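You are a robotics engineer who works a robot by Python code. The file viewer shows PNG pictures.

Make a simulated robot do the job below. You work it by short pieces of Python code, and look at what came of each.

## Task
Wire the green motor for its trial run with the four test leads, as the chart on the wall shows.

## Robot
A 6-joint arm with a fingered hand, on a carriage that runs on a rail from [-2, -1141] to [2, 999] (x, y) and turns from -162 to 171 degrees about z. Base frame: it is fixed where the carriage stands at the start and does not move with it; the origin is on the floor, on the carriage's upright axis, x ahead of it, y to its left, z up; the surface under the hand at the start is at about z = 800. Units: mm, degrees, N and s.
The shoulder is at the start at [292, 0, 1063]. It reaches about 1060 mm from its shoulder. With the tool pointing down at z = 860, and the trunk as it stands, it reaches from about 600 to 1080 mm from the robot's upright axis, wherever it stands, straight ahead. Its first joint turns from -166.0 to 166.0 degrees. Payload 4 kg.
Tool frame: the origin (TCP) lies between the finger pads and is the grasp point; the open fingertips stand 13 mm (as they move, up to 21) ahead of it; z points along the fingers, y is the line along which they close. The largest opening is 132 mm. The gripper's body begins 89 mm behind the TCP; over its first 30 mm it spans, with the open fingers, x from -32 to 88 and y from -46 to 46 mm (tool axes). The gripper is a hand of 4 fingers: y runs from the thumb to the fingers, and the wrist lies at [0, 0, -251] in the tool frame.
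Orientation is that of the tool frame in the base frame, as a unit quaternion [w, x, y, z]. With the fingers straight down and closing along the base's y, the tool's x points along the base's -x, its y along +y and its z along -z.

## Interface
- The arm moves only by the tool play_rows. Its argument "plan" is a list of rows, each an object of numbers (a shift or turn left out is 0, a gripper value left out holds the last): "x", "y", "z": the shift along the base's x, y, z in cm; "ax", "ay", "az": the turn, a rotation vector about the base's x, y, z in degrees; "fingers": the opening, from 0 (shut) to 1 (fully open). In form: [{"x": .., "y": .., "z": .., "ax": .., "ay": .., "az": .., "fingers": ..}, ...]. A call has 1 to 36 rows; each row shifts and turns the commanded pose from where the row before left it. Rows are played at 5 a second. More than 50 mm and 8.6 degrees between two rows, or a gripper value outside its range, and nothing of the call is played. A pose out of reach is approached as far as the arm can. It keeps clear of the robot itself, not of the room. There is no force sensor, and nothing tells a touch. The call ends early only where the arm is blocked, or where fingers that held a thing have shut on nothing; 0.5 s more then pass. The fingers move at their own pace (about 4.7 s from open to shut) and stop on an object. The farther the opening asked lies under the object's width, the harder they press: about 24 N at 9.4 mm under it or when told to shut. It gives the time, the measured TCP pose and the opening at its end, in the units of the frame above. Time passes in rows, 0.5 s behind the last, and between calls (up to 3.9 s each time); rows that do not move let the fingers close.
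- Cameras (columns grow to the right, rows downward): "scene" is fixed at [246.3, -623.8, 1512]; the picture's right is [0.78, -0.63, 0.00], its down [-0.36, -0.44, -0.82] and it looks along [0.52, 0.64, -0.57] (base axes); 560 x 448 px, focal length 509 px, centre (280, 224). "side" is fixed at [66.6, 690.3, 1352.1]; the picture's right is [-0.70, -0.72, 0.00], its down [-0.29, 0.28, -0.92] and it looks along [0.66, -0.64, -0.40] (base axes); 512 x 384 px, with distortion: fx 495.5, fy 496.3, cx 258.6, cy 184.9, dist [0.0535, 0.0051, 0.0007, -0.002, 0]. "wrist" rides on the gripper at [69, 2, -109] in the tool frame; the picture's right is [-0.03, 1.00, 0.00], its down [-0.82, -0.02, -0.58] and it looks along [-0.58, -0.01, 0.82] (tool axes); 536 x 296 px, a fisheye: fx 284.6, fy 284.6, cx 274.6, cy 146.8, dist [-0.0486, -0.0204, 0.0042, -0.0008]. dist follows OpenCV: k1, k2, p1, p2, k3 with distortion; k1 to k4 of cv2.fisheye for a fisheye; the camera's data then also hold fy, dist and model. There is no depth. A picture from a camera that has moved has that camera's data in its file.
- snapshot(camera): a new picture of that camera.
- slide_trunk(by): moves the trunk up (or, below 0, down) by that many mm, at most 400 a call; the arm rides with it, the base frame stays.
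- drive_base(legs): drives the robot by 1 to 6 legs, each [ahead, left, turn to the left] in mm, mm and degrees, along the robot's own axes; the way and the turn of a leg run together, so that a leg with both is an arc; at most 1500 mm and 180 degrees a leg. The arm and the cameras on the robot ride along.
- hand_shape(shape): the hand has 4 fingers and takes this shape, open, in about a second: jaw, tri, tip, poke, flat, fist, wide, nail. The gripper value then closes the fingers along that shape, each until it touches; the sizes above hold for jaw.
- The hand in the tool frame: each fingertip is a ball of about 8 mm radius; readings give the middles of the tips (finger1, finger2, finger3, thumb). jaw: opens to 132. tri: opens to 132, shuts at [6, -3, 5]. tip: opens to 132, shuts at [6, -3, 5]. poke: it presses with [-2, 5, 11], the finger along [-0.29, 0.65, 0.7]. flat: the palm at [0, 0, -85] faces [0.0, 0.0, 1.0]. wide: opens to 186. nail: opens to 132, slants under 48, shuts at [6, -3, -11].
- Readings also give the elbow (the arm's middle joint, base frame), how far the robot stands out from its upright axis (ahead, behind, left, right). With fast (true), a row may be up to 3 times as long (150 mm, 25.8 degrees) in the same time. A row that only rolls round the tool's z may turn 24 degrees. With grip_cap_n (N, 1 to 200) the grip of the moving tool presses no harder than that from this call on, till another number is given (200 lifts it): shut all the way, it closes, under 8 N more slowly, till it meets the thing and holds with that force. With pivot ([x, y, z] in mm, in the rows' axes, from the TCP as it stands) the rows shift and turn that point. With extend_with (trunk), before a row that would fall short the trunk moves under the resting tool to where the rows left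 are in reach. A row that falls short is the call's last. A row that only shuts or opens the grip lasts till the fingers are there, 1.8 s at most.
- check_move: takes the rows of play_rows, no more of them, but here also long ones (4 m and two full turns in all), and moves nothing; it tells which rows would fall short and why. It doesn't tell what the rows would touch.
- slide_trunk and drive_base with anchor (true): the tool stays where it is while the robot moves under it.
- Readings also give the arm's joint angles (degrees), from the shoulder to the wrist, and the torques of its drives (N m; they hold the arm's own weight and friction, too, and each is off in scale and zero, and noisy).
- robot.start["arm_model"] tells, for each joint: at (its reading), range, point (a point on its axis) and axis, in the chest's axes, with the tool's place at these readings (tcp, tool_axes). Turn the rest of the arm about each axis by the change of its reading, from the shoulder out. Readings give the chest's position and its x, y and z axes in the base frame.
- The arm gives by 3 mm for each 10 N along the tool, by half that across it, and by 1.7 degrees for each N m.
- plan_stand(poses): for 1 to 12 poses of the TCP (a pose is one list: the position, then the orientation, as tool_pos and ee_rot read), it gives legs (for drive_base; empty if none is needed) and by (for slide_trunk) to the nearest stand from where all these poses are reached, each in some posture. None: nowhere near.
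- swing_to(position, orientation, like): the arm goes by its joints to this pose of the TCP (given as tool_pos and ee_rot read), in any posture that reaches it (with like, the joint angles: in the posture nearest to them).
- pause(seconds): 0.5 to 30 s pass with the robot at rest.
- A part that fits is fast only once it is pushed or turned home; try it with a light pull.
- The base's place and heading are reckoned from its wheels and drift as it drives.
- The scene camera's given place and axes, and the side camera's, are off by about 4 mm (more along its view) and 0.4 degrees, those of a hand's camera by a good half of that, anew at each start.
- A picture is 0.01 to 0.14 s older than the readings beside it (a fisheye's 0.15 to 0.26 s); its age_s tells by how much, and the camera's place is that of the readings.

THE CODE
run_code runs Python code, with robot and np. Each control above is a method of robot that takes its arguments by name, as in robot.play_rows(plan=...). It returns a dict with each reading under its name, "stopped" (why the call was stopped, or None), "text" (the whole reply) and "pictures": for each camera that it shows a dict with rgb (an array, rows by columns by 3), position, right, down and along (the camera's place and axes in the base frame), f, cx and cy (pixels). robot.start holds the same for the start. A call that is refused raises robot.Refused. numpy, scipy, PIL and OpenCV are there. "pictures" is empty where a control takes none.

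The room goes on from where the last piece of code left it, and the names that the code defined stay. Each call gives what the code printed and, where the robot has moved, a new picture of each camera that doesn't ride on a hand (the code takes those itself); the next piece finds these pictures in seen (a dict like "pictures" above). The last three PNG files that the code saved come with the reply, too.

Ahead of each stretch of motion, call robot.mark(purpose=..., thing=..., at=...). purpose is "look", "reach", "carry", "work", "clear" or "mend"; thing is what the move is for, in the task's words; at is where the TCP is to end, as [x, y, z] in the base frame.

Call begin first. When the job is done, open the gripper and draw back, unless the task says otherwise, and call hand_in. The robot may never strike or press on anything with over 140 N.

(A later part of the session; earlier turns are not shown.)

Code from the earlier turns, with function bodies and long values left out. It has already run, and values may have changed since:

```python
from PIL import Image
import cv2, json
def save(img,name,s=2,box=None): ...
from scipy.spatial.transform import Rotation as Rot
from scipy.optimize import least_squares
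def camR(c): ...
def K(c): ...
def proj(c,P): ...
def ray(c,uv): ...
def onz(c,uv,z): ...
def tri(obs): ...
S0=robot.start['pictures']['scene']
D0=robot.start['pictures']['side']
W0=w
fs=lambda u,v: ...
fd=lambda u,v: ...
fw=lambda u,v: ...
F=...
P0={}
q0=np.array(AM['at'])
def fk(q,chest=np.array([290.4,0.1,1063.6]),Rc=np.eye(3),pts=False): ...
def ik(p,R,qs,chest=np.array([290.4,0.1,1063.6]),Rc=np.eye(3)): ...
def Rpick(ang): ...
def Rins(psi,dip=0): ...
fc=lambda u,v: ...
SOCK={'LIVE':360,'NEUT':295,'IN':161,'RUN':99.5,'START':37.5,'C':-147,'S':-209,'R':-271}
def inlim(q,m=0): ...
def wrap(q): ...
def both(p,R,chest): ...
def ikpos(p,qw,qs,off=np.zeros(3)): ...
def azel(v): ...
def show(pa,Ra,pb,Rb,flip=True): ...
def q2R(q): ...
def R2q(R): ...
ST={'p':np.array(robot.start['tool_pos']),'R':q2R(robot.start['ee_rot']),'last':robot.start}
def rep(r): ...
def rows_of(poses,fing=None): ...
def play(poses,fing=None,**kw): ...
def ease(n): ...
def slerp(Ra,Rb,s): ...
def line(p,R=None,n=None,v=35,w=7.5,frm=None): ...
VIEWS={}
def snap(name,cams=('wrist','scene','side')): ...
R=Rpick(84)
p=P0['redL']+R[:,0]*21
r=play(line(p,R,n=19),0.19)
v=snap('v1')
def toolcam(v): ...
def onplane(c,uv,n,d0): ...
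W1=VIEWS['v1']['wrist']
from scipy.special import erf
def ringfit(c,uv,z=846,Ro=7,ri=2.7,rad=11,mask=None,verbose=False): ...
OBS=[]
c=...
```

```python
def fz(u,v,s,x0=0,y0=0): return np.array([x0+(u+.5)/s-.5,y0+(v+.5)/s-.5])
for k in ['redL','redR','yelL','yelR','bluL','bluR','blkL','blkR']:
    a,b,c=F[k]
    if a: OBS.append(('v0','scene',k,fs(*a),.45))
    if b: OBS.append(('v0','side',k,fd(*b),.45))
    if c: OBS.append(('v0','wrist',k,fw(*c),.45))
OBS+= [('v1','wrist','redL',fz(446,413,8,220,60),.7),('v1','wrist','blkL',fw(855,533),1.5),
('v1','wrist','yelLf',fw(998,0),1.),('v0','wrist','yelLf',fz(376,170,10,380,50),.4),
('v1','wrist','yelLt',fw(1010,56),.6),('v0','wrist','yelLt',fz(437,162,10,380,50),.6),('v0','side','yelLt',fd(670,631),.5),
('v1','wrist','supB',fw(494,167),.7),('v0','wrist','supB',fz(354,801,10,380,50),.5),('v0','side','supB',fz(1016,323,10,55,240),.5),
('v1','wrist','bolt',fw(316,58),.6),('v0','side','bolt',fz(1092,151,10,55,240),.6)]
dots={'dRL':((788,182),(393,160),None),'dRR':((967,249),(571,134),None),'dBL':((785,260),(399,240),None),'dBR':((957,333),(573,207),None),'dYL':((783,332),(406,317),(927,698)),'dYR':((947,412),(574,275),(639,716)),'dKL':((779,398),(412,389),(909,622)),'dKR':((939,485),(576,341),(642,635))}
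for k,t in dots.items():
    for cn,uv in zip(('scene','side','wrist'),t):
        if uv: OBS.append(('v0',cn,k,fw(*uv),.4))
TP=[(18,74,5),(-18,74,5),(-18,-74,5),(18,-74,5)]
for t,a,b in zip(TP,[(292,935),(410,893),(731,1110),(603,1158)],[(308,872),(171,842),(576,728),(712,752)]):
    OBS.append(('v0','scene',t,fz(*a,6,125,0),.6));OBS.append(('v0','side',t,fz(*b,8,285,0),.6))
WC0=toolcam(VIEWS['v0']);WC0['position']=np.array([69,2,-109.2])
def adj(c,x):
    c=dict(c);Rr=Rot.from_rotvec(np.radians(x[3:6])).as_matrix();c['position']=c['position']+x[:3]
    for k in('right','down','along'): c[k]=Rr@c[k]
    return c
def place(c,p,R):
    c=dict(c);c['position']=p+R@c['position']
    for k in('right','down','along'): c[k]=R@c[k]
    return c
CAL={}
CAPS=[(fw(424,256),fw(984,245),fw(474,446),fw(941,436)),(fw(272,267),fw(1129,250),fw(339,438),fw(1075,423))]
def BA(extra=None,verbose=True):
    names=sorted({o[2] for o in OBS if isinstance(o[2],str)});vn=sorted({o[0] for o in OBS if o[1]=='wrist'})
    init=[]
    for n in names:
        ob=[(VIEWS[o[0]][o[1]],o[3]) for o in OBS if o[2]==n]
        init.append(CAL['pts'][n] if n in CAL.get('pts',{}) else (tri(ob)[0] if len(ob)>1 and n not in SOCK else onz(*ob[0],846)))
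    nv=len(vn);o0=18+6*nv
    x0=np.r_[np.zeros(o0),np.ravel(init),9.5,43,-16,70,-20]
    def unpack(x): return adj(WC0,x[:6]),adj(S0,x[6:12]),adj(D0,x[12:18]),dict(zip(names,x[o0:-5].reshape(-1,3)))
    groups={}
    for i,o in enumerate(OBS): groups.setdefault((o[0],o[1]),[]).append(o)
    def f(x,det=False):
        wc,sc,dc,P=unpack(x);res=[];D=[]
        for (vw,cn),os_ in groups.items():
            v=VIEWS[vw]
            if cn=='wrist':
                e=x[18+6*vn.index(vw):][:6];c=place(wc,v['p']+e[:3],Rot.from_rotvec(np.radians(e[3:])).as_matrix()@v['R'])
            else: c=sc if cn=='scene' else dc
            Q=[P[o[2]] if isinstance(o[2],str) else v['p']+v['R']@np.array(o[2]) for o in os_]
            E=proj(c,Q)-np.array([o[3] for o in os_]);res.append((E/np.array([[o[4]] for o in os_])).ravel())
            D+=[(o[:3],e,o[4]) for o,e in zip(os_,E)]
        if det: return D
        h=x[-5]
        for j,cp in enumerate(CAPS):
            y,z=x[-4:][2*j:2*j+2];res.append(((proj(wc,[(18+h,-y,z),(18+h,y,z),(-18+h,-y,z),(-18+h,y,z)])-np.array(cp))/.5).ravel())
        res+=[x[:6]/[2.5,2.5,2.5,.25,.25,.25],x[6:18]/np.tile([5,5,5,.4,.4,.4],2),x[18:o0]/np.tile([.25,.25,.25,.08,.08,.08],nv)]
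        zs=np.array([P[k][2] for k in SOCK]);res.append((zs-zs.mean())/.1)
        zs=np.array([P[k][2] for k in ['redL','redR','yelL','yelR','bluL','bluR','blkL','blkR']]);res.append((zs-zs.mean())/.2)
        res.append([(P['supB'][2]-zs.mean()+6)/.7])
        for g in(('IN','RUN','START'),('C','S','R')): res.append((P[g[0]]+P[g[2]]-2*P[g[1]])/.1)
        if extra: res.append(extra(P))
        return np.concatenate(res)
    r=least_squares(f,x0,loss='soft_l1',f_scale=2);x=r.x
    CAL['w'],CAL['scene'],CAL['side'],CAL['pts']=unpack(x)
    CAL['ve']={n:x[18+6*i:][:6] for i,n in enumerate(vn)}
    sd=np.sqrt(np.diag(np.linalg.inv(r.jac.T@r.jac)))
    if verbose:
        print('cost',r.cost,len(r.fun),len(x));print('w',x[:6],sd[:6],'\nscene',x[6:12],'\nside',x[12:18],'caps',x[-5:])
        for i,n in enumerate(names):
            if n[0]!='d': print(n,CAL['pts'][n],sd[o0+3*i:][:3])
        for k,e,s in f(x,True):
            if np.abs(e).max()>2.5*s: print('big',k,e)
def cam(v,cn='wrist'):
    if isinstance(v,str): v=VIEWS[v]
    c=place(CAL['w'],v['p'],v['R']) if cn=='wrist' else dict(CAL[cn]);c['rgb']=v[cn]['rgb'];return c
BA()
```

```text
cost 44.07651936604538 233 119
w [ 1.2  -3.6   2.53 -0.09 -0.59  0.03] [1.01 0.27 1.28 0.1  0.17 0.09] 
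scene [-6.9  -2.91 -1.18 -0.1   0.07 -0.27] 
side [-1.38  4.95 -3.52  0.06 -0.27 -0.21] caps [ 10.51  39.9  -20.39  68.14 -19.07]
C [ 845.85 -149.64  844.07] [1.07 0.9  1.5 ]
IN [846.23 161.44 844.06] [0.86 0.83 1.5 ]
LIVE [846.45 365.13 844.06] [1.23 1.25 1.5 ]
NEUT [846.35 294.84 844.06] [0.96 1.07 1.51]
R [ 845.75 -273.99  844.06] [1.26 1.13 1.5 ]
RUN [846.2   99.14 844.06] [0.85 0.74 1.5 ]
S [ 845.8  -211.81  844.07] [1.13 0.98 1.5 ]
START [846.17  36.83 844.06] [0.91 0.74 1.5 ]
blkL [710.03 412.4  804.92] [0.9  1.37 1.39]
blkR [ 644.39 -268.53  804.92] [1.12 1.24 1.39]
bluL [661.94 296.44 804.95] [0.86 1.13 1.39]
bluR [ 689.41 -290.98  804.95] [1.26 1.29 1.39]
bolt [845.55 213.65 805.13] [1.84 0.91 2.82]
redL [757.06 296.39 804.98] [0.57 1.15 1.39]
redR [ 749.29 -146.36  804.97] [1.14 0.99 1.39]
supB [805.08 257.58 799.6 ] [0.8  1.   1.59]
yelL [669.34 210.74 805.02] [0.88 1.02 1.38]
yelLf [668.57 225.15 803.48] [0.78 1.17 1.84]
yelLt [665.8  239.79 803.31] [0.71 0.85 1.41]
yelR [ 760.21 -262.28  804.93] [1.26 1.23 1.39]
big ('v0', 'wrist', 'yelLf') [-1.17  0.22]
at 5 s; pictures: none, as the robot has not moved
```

```python
c=cam('v1');a=onz(c,fz(477,680,8,220,60),805);b=onz(c,fz(418,160,8,220,60),805.5);ang=np.degrees(np.arctan2(*(a-b)[[1,0]]));print(a,b,ang)
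ctr=onz(c,fz(446,413,8,220,60),805.5);print(ctr, np.linalg.norm(onz(c,fz(374,413,8,220,60),805.5)-onz(c,fz(518,405,8,220,60),805.5)))
R=Rpick(ang);p=ctr+R[:,0]*21;p[2]=850
robot.mark(purpose='reach',thing='red lead, left plug',at=[float(p[0]),float(p[1]),813.])
r=robot.hand_shape(shape='jaw');rep(r)
pm=p.copy();pm[2]=866
ps=line(pm,R,n=14);ps+=line(p,R,n=5,frm=ps[-1])
r=play(ps,19/132)
v=snap('v2');save(v['wrist']['rgb'],'w.png',2.5);save(v['side']['rgb'],'d.png',6,(80,130,300,340))
```

```text
[758.09 325.11 805.  ] [756.6  273.15 805.5 ] 88.34827876447793
[757.34 296.67 805.5 ] 12.28800212543801
t 6.0 stop None pos [751.7 274.  869.4] err [ 0.17 -0.09 -0.6 ] rot err [ 0.15 -0.17 -0.  ] open 125.5
  tips [[17.8, 72.4, 6.2], [-18.0, 71.9, 5.3], [-18.3, -72.4, 6.7], [17.9, -71.8, 6.0]] 
  q [-30.7, 34.1, 0.0, 107.8, 0.0, 37.9, -143.4] tau [-0.18, -24.45, 0.62, -7.76, 0.04, -0.08, 0.19] chest [290.4, 0.1, 1063.6]
t 10.3 stop None pos [757.4 274.7 850.8] err [ 0.67 -0.98  0.8 ] rot err [ 0.08 -0.08 -0.13] open 18.3
  tips [[18.3, 16.6, 4.4], [-16.6, 16.9, 5.1], [-17.5, -17.2, 5.3], [17.5, -18.2, 5.1]] 
  q [-30.6, 36.6, 0.0, 107.0, 0.1, 36.2, -147.7] tau [-0.58, -24.66, 0.26, -7.59, 0.0, -0.15, 0.26] chest [290.4, 0.1, 1063.5]
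at 10 s; pictures: scene, side, w.png, d.png
```

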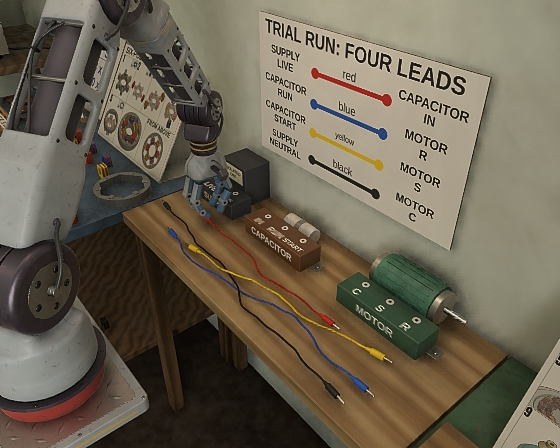

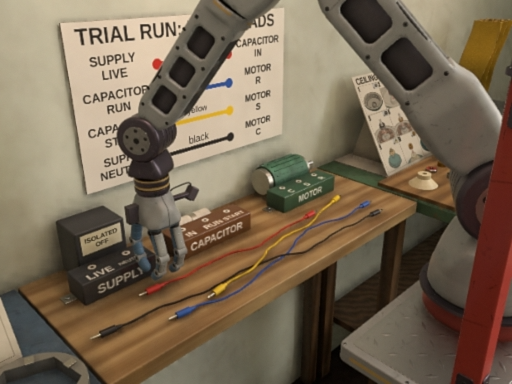

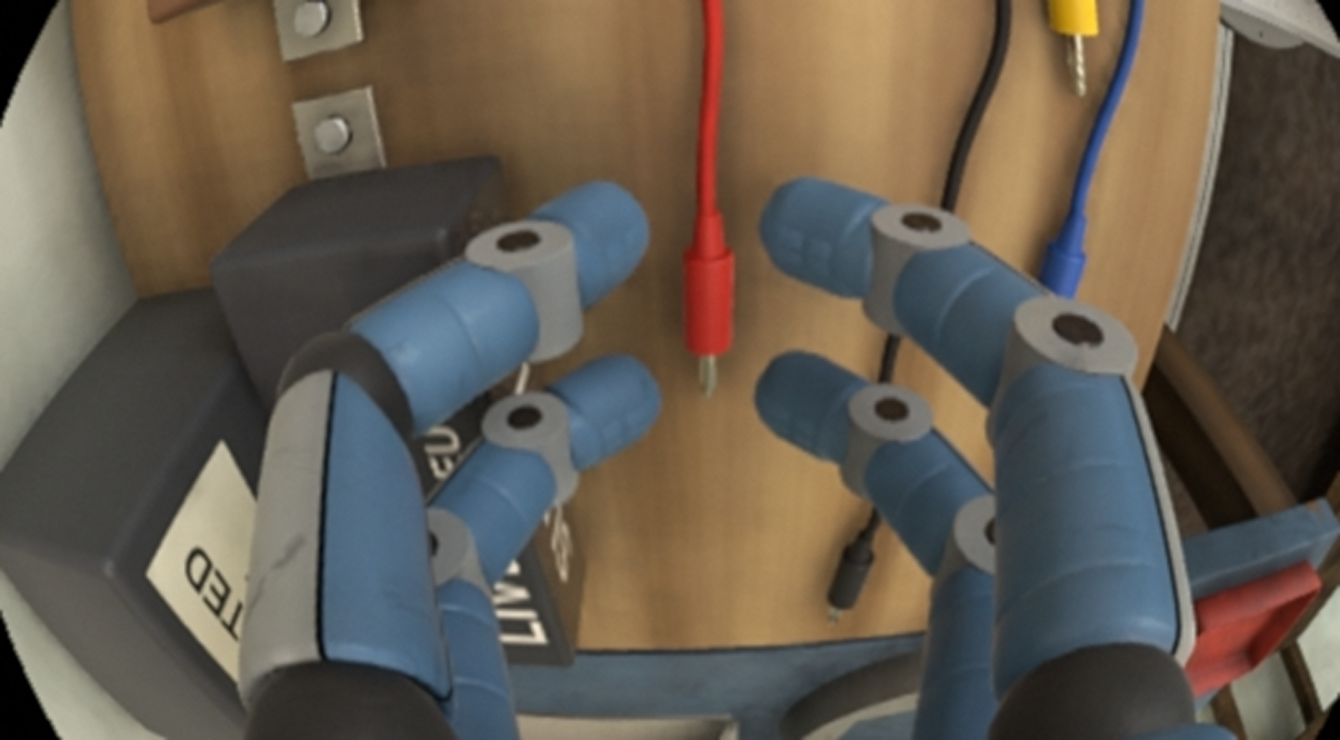

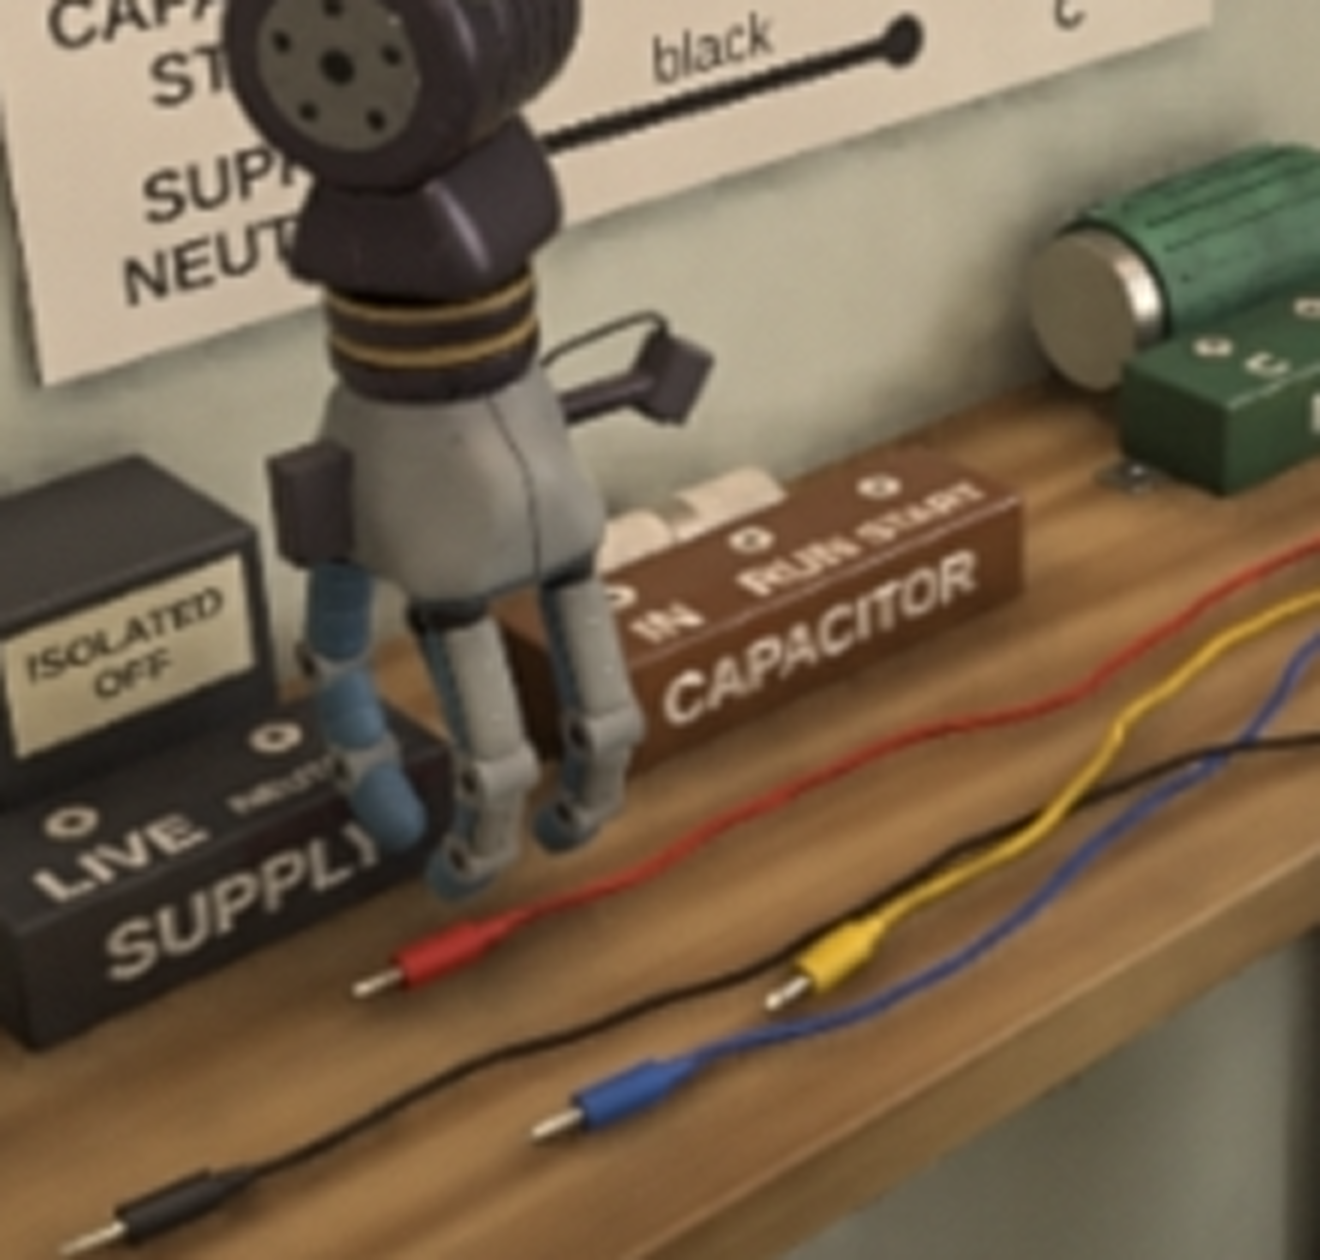

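```python
c=CAL['w']
for uv,x in [((518,240),28.5),((921,221),28.5),((1078,329),28.5),((525,417),-7.5),((891,408),-7.5)]: print(onplane(c,fw(*uv),[1,0,0],x))
c=cam('v2')
print('box',onz(c,fw(497,156),800),onz(c,fw(450,232),843),onz(c,fw(572,664),843))
print('plug',[onz(c,fw(*uv),805.5) for uv in [(709,390),(709,302),(709,215)]])
print(toolcam(v)['position'], v['wrist']['position']-(v['p']+v['R']@np.array([69,2,-109])))
for n in('v0','v1','v2'):
    v=VIEWS[n];print(fk(v['q'])[0]-v['p'])
```

```text
[ 28.5  -26.58 -17.03]
[ 28.5   32.44 -12.59]
[ 28.5   44.85 -42.54]
[ -7.5  -31.95 -12.69]
[ -7.5  32.5 -12.4]
box [804.65 253.69 800.  ] [803.15 253.8  843.  ] [804.83 401.83 843.  ]
plug [array([757.47, 321.81, 805.5 ]), array([756.4, 294.3, 805.5]), array([755.42, 270.75, 805.5 ])]
[  68.49    0.22 -107.2 ] [ 1.8   0.46 -1.8 ]
[-0.8 -0.2  0.7]
[-0.88 -0.73  0.33]
[-1.24  1.1  -0.9 ]
at 10 s; pictures: none, as the robot has not moved
```

```python
for i in range(3):
    r=robot.snapshot(camera='wrist');w=r['pictures']['wrist'];print(w['position'],np.round(w['along'],4).tolist(),w['age_s'],[k for k in r])
print(VIEWS['v2']['wrist']['position'],VIEWS['v2']['wrist']['age_s'])
save(w['rgb'],'w.png',2.5)
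for n in('v0','v1','v2'):
    v=VIEWS[n];print(n,v['wrist']['position'],v['p'],v['pc'],v['q'],np.degrees(Rot.from_matrix(camR(toolcam(v)).T@camR(WC0)).as_rotvec()))
for n,pts in(('v1',[fz(446,413,8,220,60),fw(494,167),fw(316,58),fw(1010,56),fw(855,533)]),('v2',[fw(709,302),fw(497,156),fw(310,17),fw(1081,95),fw(850,578)])):
    print([onz(VIEWS[n]['wrist'],p,z) for p,z in zip(pts,(805.5,800,805,805,805.5))])
    print([onz(cam(n),p,z) for p,z in zip(pts,(805.5,800,805,805,805.5))])
```

```text
[754.9 206.1 957.9] [0.0325, 0.5769, -0.8162] 0.259 ['stopped', 'text', 'taken', 'pictures']
[754.9 206.1 957.9] [0.0325, 0.5769, -0.8162] 0.259 ['stopped', 'text', 'taken', 'pictures']
[754.9 206.1 957.9] [0.0325, 0.5769, -0.8162] 0.259 ['stopped', 'text', 'taken', 'pictures']
[754.9 206.1 957.9] 0.259
v0 [ 520.7  -25.  1249.8] [ 589.4  -24.2 1140.5] [ 589.4  -24.2 1140.5] [  4.69 -14.54   0.   124.63   0.    69.91 -94.69] [0. 0. 0.]
v1 [744.3 202.2 978.5] [751.6 274.1 869.4] [751.53 274.09 870.  ] [ -30.7   34.1    0.   107.8    0.    37.9 -143.4] [-0.01 -0.11  0.04]
v2 [754.9 206.1 957.9] [757.4 274.7 850.8] [756.73 275.68 850.  ] [ -30.6   36.6    0.   107.     0.1   36.2 -147.7] [-0.07  0.01 -0.05]
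[array([756.07, 294.41, 805.5 ]), array([804.16, 255.45, 800.  ]), array([846.08, 210.85, 805.  ]), array([664.33, 236.46, 805.  ]), array([707.6 , 407.93, 805.5 ])]
[array([757.34, 296.67, 805.5 ]), array([804.85, 258.09, 800.  ]), array([846.02, 213.96, 805.  ]), array([666.75, 239.21, 805.  ]), array([709.12, 410.2 , 805.5 ])]
[array([754.5 , 294.23, 805.5 ]), array([802.81, 253.87, 800.  ]), array([843.41, 209.19, 805.  ]), array([661.  , 238.33, 805.  ]), array([708.1 , 408.65, 805.5 ])]
[array([756.4, 294.3, 805.5]), array([804.65, 253.69, 800.  ]), array([844.91, 208.89, 805.  ]), array([662.93, 238.25, 805.  ]), array([709.66, 410.71, 805.5 ])]
at 10 s; pictures: w.png
```

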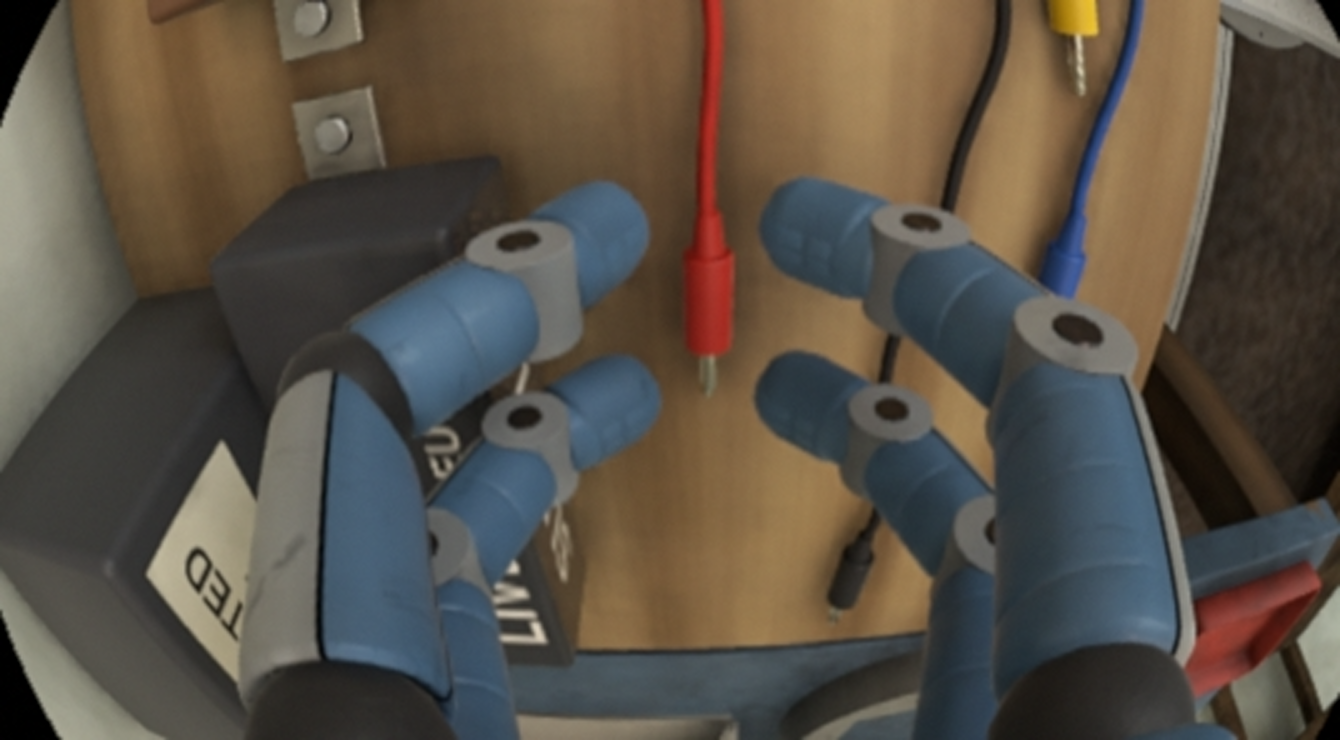

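```python
r=robot.pause(seconds=0.5);rep(r)
v=snap('v2b');print(v['wrist']['position'])
a=VIEWS['v2']['wrist']['rgb'];b=v['wrist']['rgb']
ga,gb=[cv2.cvtColor(x,cv2.COLOR_RGB2GRAY) for x in(a,b)]
pts=np.float32([fw(709,355),fw(497,156),fw(330,133),fw(1081,35),fw(850,578),fw(518,240),fw(921,221),fw(525,417),fw(891,408)]).reshape(-1,1,2)
n,_,_=cv2.calcOpticalFlowPyrLK(ga,gb,pts,None,winSize=(15,15));print((n-pts)[:,0])
save(b,'w.png',2.5)
```

```text
t 10.8 stop None pos [757.3 274.7 850.8] err [ 0.57 -0.98  0.8 ] rot err [ 0.08 -0.08 -0.13] open 18.3
  tips [[18.3, 16.6, 4.4], [-16.6, 16.9, 5.1], [-17.5, -17.2, 5.3], [17.5, -18.2, 5.1]] 
  q [-30.6, 36.6, 0.0, 107.0, 0.1, 36.2, -147.7] tau [-0.01, -25.17, 0.53, -7.86, 0.04, -0.06, 0.17] chest [290.4, 0.1, 1063.6]
[754.8 206.1 957.9]
[[-0.62  1.62]
 [ 0.61  0.06]
 [-1.26  0.54]
 [-0.1  -0.13]
 [-0.6   1.19]
 [-0.01  0.03]
 [-0.09  0.02]
 [ 0.07  0.02]
 [ 0.02 -0.01]]
at 11 s; pictures: scene, side, w.png
```

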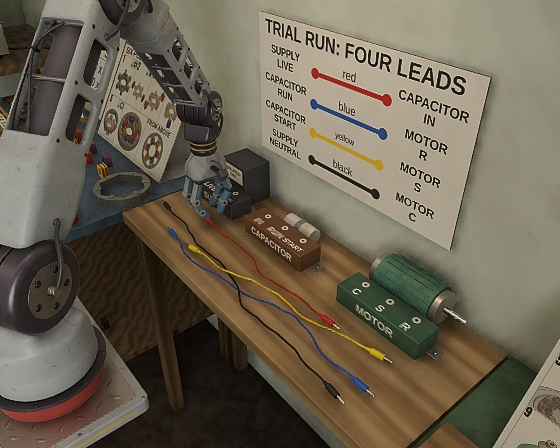

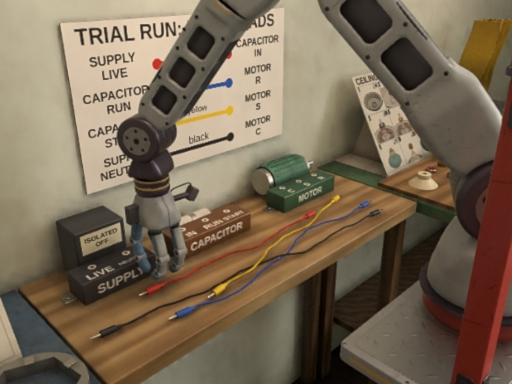

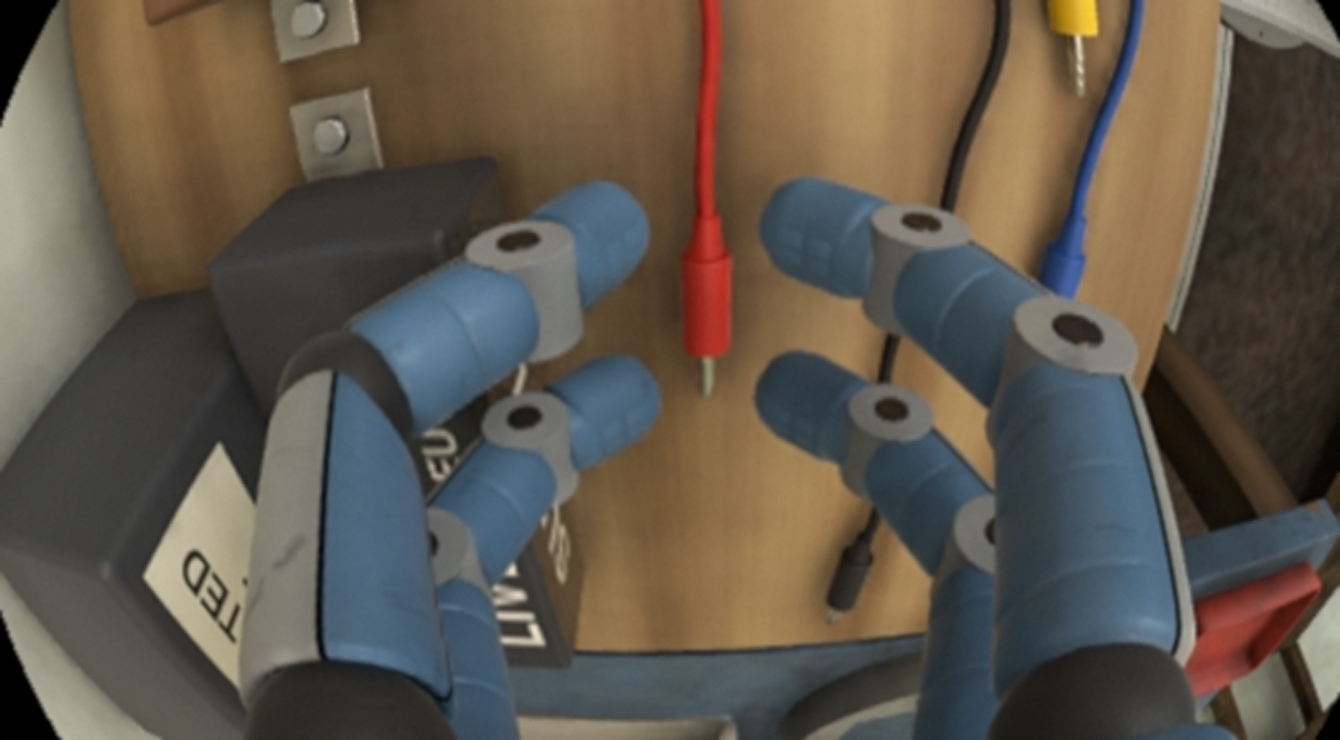

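```python
def snap(name,cams=('wrist','scene','side'),free=True):
    v={c:robot.snapshot(camera=c)['pictures'][c] for c in cams}
    v['pm']=np.array(ST['last']['tool_pos']);v['Rm']=q2R(ST['last']['ee_rot']);v['pc']=ST['p'].copy();v['Rc']=ST['R'].copy();v['tips']=np.array(ST['last']['fingertips']);v['q']=np.array(ST['last']['joint angles'])
    k=.25 if free else 1
    v['p']=v['pc']+(v['pm']-v['pc'])*k;v['R']=slerp(v['Rc'],v['Rm'],k)
    VIEWS[name]=v;return v
v=snap('v2b')
OBS=[o for o in OBS if o[0]!='v1']
OBS+=[('v2b','wrist','redL',fw(707.5,305),.7),('v2b','wrist','blkL',fw(851,577),1.2),('v2b','wrist','yelLf',fw(1075,35),1.),('v2b','wrist','yelLt',fw(1081,96),.7),('v2b','wrist','supB',fw(496,157),.8),('v2b','wrist','bolt',fw(307,18),.8)]
BA()
c=cam('v2b');print([onz(c,fw(*uv),CAL['pts']['redL'][2]) for uv in [(707.5,395),(707.5,305),(707.5,217)]])
```

```text
cost 34.040415883378856 233 119
w [ 0.29 -3.57  2.18 -0.06 -0.44  0.02] [0.93 0.27 1.21 0.1  0.16 0.09] 
scene [-5.08 -0.78 -2.43 -0.09  0.13 -0.26] 
side [ 1.65  1.95 -4.31  0.03 -0.21 -0.24] caps [  9.74  39.96 -20.46  68.25 -19.13]
C [ 844.19 -149.38  845.28] [0.99 0.87 1.46]
IN [844.54 160.35 845.28] [0.77 0.8  1.46]
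LIVE [844.71 363.1  845.27] [1.15 1.18 1.46]
NEUT [844.64 293.16 845.27] [0.88 1.02 1.47]
R [ 844.06 -273.22  845.28] [1.17 1.08 1.46]
RUN [844.52  98.33 845.27] [0.75 0.72 1.46]
S [ 844.12 -211.3   845.28] [1.05 0.94 1.46]
START [844.5   36.3  845.27] [0.82 0.72 1.46]
blkL [709.16 410.22 806.39] [0.79 1.29 1.34]
blkR [ 643.62 -267.81  806.4 ] [1.08 1.19 1.33]
bluL [661.14 294.88 806.43] [0.82 1.09 1.33]
bluR [ 688.44 -290.12  806.43] [1.22 1.25 1.34]
bolt [845.28 210.12 804.54] [1.79 0.92 2.75]
redL [755.99 295.02 806.45] [0.51 1.1  1.34]
redR [ 748.02 -146.12  806.44] [1.07 0.96 1.34]
supB [804.2  254.74 800.81] [0.7  0.93 1.52]
yelL [668.5  209.58 806.5 ] [0.85 0.99 1.33]
yelLf [666.74 224.27 806.92] [0.77 0.91 1.57]
yelLt [663.55 239.31 806.36] [0.77 0.81 1.33]
yelR [ 758.87 -261.58  806.4 ] [1.19 1.18 1.34]
big ('v0', 'side', 'redL') [-1.16 -0.11]
[array([757.31, 323.5 , 806.45]), array([756.24, 295.5 , 806.45]), array([755.27, 271.86, 806.45])]
at 11 s; pictures: none, as the robot has not moved
```

```python
R=Rot.from_rotvec([0,np.radians(-1.5),0]).as_matrix()@Rpick(87.8)
p=np.array([756.2-1.3,295.3,0])+Rpick(87.8)[:,0]*22;p[2]=813
r=play(line(p,R,n=7))
```

```text
t 12.6 stop None pos [754.6 271.3 815.9] err [ 0.54 -2.02  2.9 ] rot err [ 0.05 -0.2   0.01] open 18.8
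  tips [[18.3, 16.6, 4.4], [-16.6, 16.9, 5.1], [-17.5, -17.2, 5.3], [17.5, -18.2, 5.1]] 
  q [-30.9, 39.4, 0.0, 109.1, -1.6, 30.1, -145.6] tau [0.94, -24.08, 0.49, -7.06, -0.2, -0.14, 0.23] chest [290.2, 0.1, 1063.6]
at 13 s; pictures: scene, side
```

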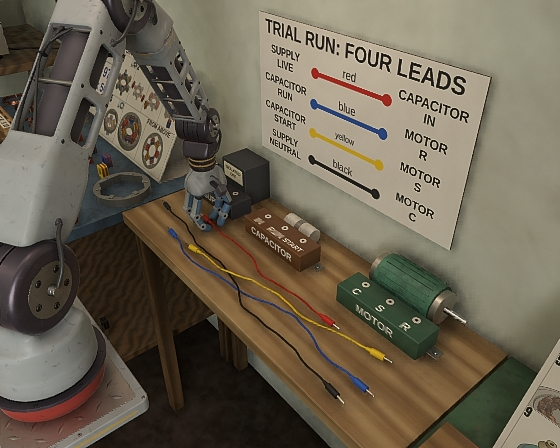

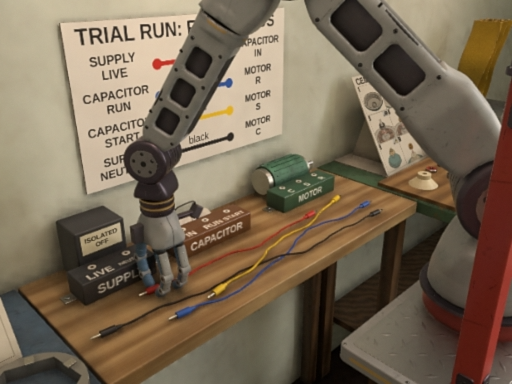

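```python
v=snap('v3');print(fk(v['q'])[0]-v['pc'],v['wrist']['position']-(v['pc']+v['Rc']@np.array([69,2,-109])))
c=cam('v3');save(v['wrist']['rgb'],'w.png',5,(150,40,420,260))
print((proj(c,[[756.2,295.3,806.4],[757.3,323.5,806.4]])-[150,40]+.5)*5)
```

```text
[-1.11 -0.54  1.9 ] [ 1.14 -1.84  2.06]
[[653.43 612.76]
 [656.28 801.49]]
at 13 s; pictures: w.png
```

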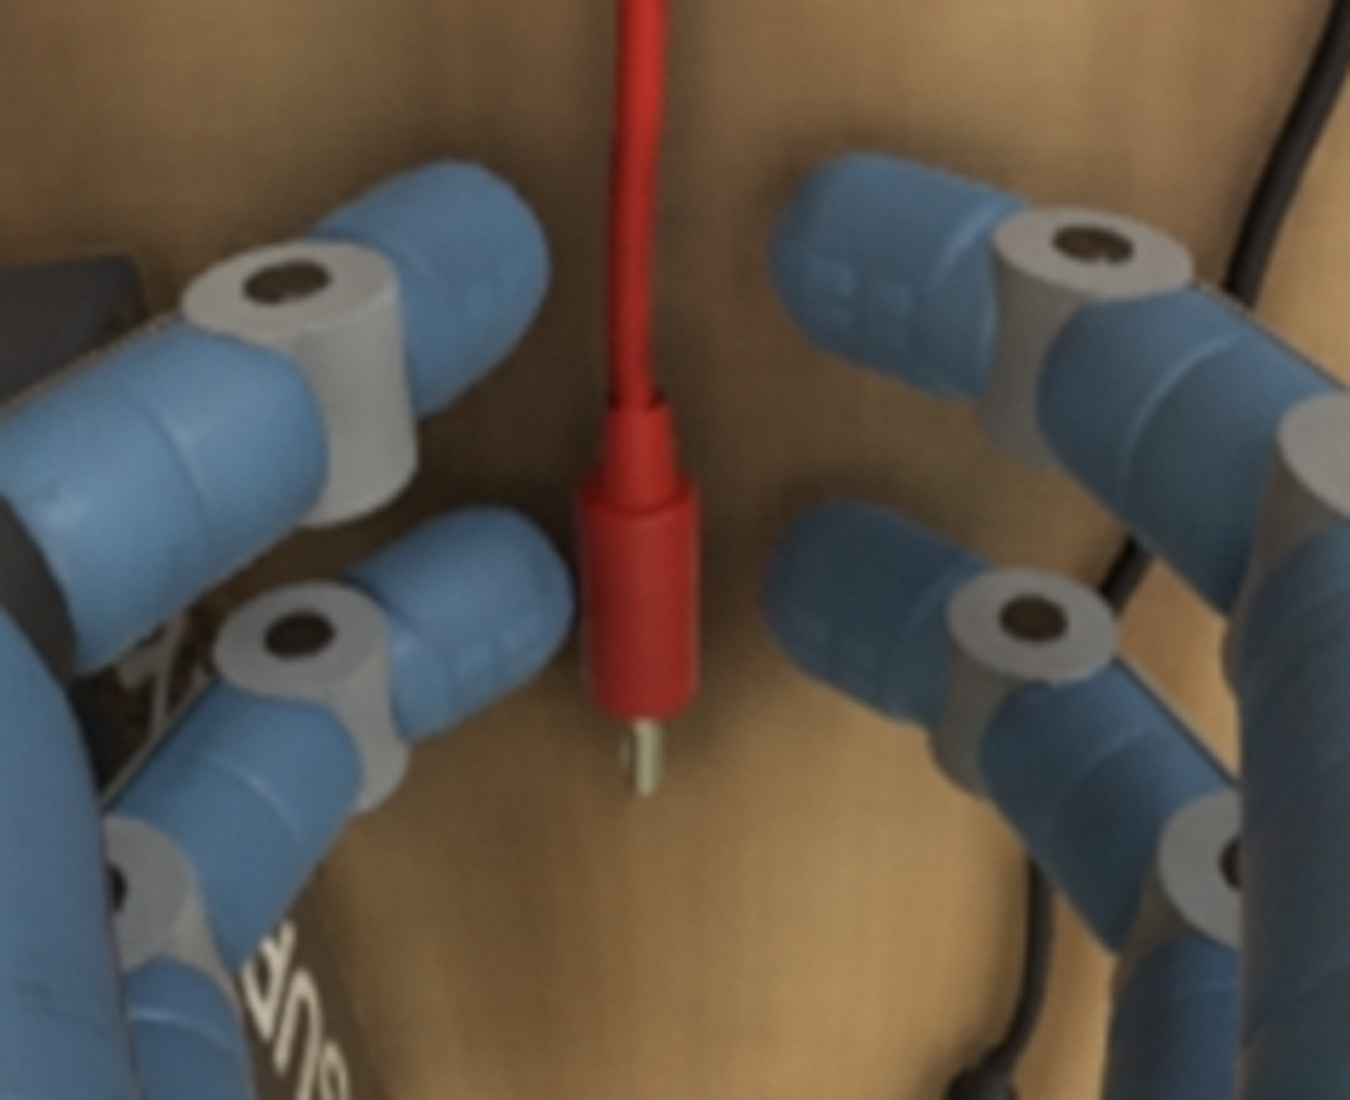

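```python
p=ST['p']+[-1.5,0,0];R=ST['R']
r=play([(p,R)]*2+[(p,R)]*3,[15/132,15/132,0,0,0],grip_cap_n=20)
v=snap('v4');print(fk(v['q'])[0]-v['pc'])
save(v['wrist']['rgb'],'w.png',5,(150,40,420,260))
```

```text
t 14.2 stop None pos [753.5 273.5 814.2] err [0.94 0.18 1.2 ] rot err [ 0.13 -0.12  0.01] open 8.6
  tips [[17.3, 4.4, 1.1], [-18.2, 10.1, 3.6], [-18.7, -9.0, 2.3], [18.5, -5.7, 3.1]] 
  q [-31.0, 39.4, 0.0, 109.2, -1.5, 29.9, -145.5] tau [0.38, -24.93, 0.35, -6.91, 0.1, -0.17, 0.16] chest [290.3, 0.1, 1063.6]
[-0.29  0.42  1.51]
at 14 s; pictures: scene, side, w.png
```

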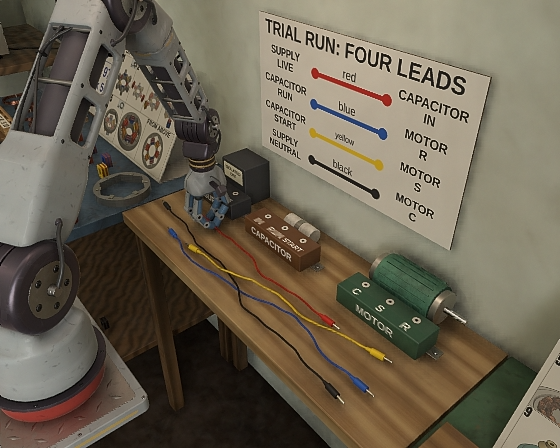

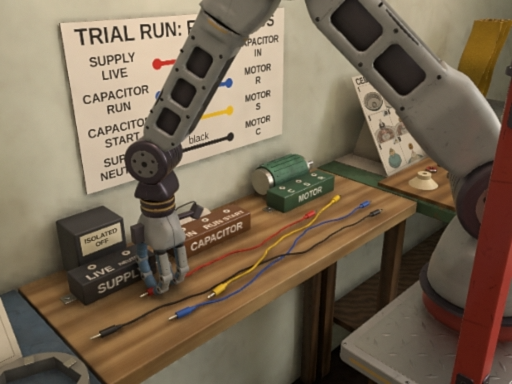

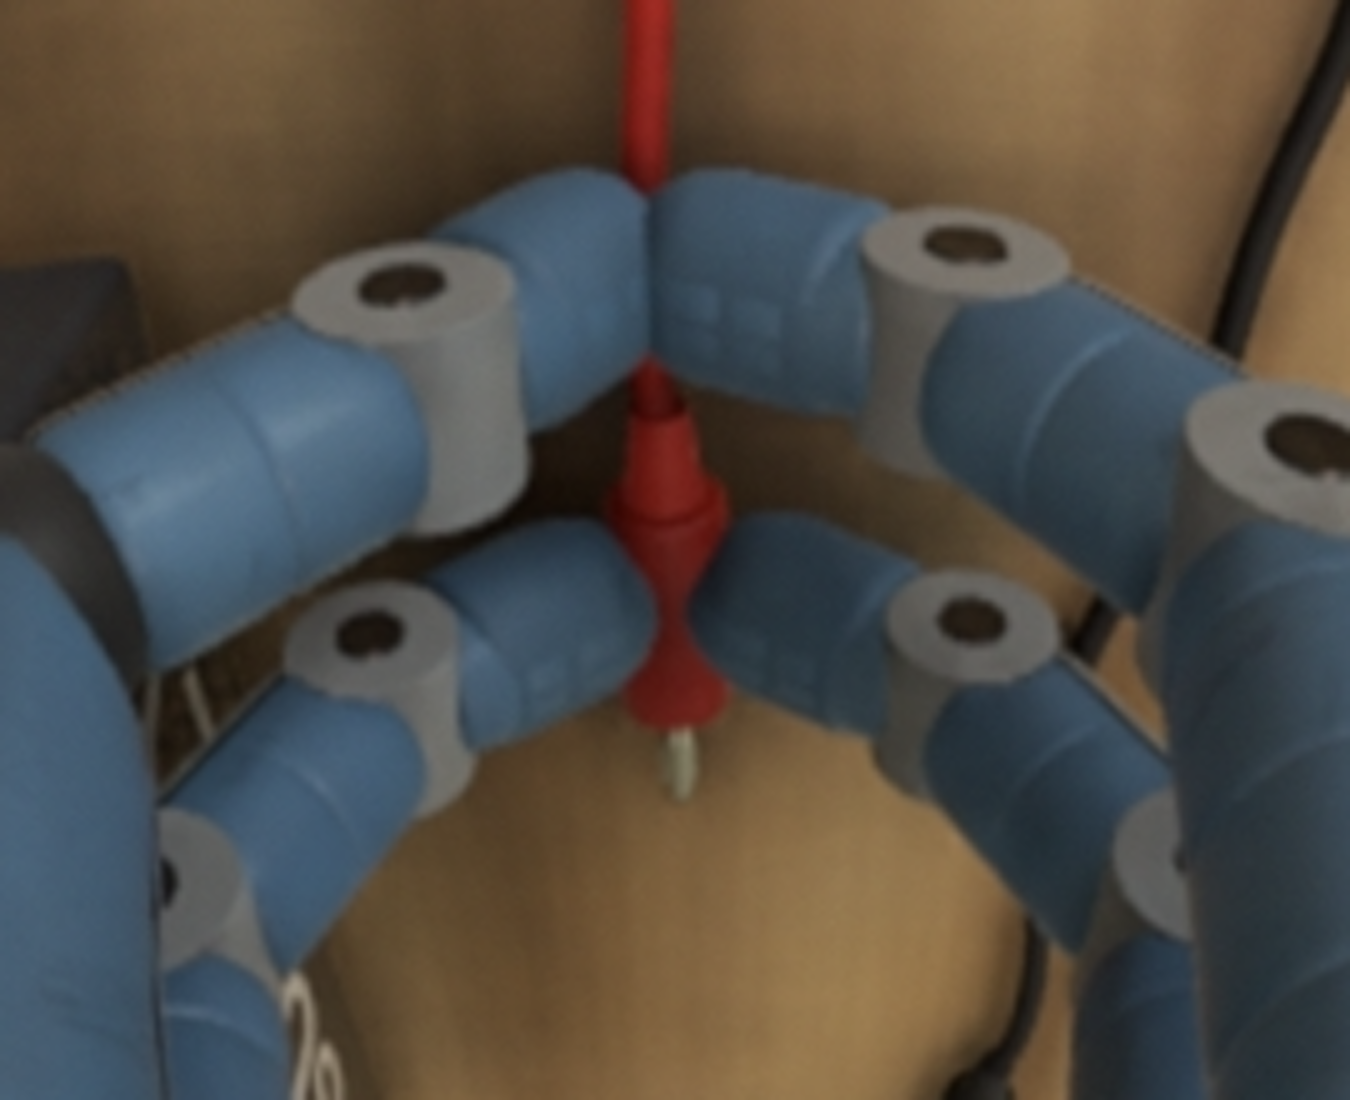

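```python
robot.mark(purpose='carry',thing='red lead, left plug to SUPPLY LIVE',at=[840,363,881])
p=ST['p']+[-3,0,45];ps=line(p,n=7)
r=play(ps+[ps[-1]]*2)
v=snap('v5');print(fk(v['q'])[0]-v['pc'])
save(v['wrist']['rgb'],'w.png',5,(150,40,420,260))
def crop(v,cn,P,h=30,s=12,name=None):
    c=cam(v,cn);u=proj(c,P)[0];x0,y0=int(round(u[0]))-h,int(round(u[1]))-h
    x0=max(x0,0);y0=max(y0,0)
    im=np.zeros((2*h,2*h,3),np.uint8);t=c['rgb'][y0:y0+2*h,x0:x0+2*h];im[:t.shape[0],:t.shape[1]]=t
    im=cv2.resize(im,None,fx=s,fy=s,interpolation=cv2.INTER_CUBIC);print(cn,'crop origin',x0,y0,'scale',s)
    if name: Image.fromarray(im).save(name)
    return im
P=v['p']+v['R']@[-20,0,5]
Image.fromarray(np.hstack([crop(v,'side',P),crop(v,'scene',P)])).save('a.png')
```

```text
t 16.2 stop None pos [749.3 273.3 858.6] err [-0.26 -0.02  0.6 ] rot err [ 0.05 -0.2   0.01] open 5.0
  tips [[17.8, 5.6, 4.2], [-17.3, 10.6, 4.9], [-17.9, -9.9, 4.5], [18.0, -8.7, 4.7]] 
  q [-31.2, 34.6, 0.0, 109.5, -1.4, 34.6, -145.5] tau [0.15, -24.04, 0.26, -7.91, 0.02, -0.12, 0.17] chest [290.4, 0.1, 1063.5]
[-1.9  -0.42 -0.48]
side crop origin 123 238 scale 12
scene crop origin 173 173 scale 12
at 16 s; pictures: scene, side, w.png, a.png
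```

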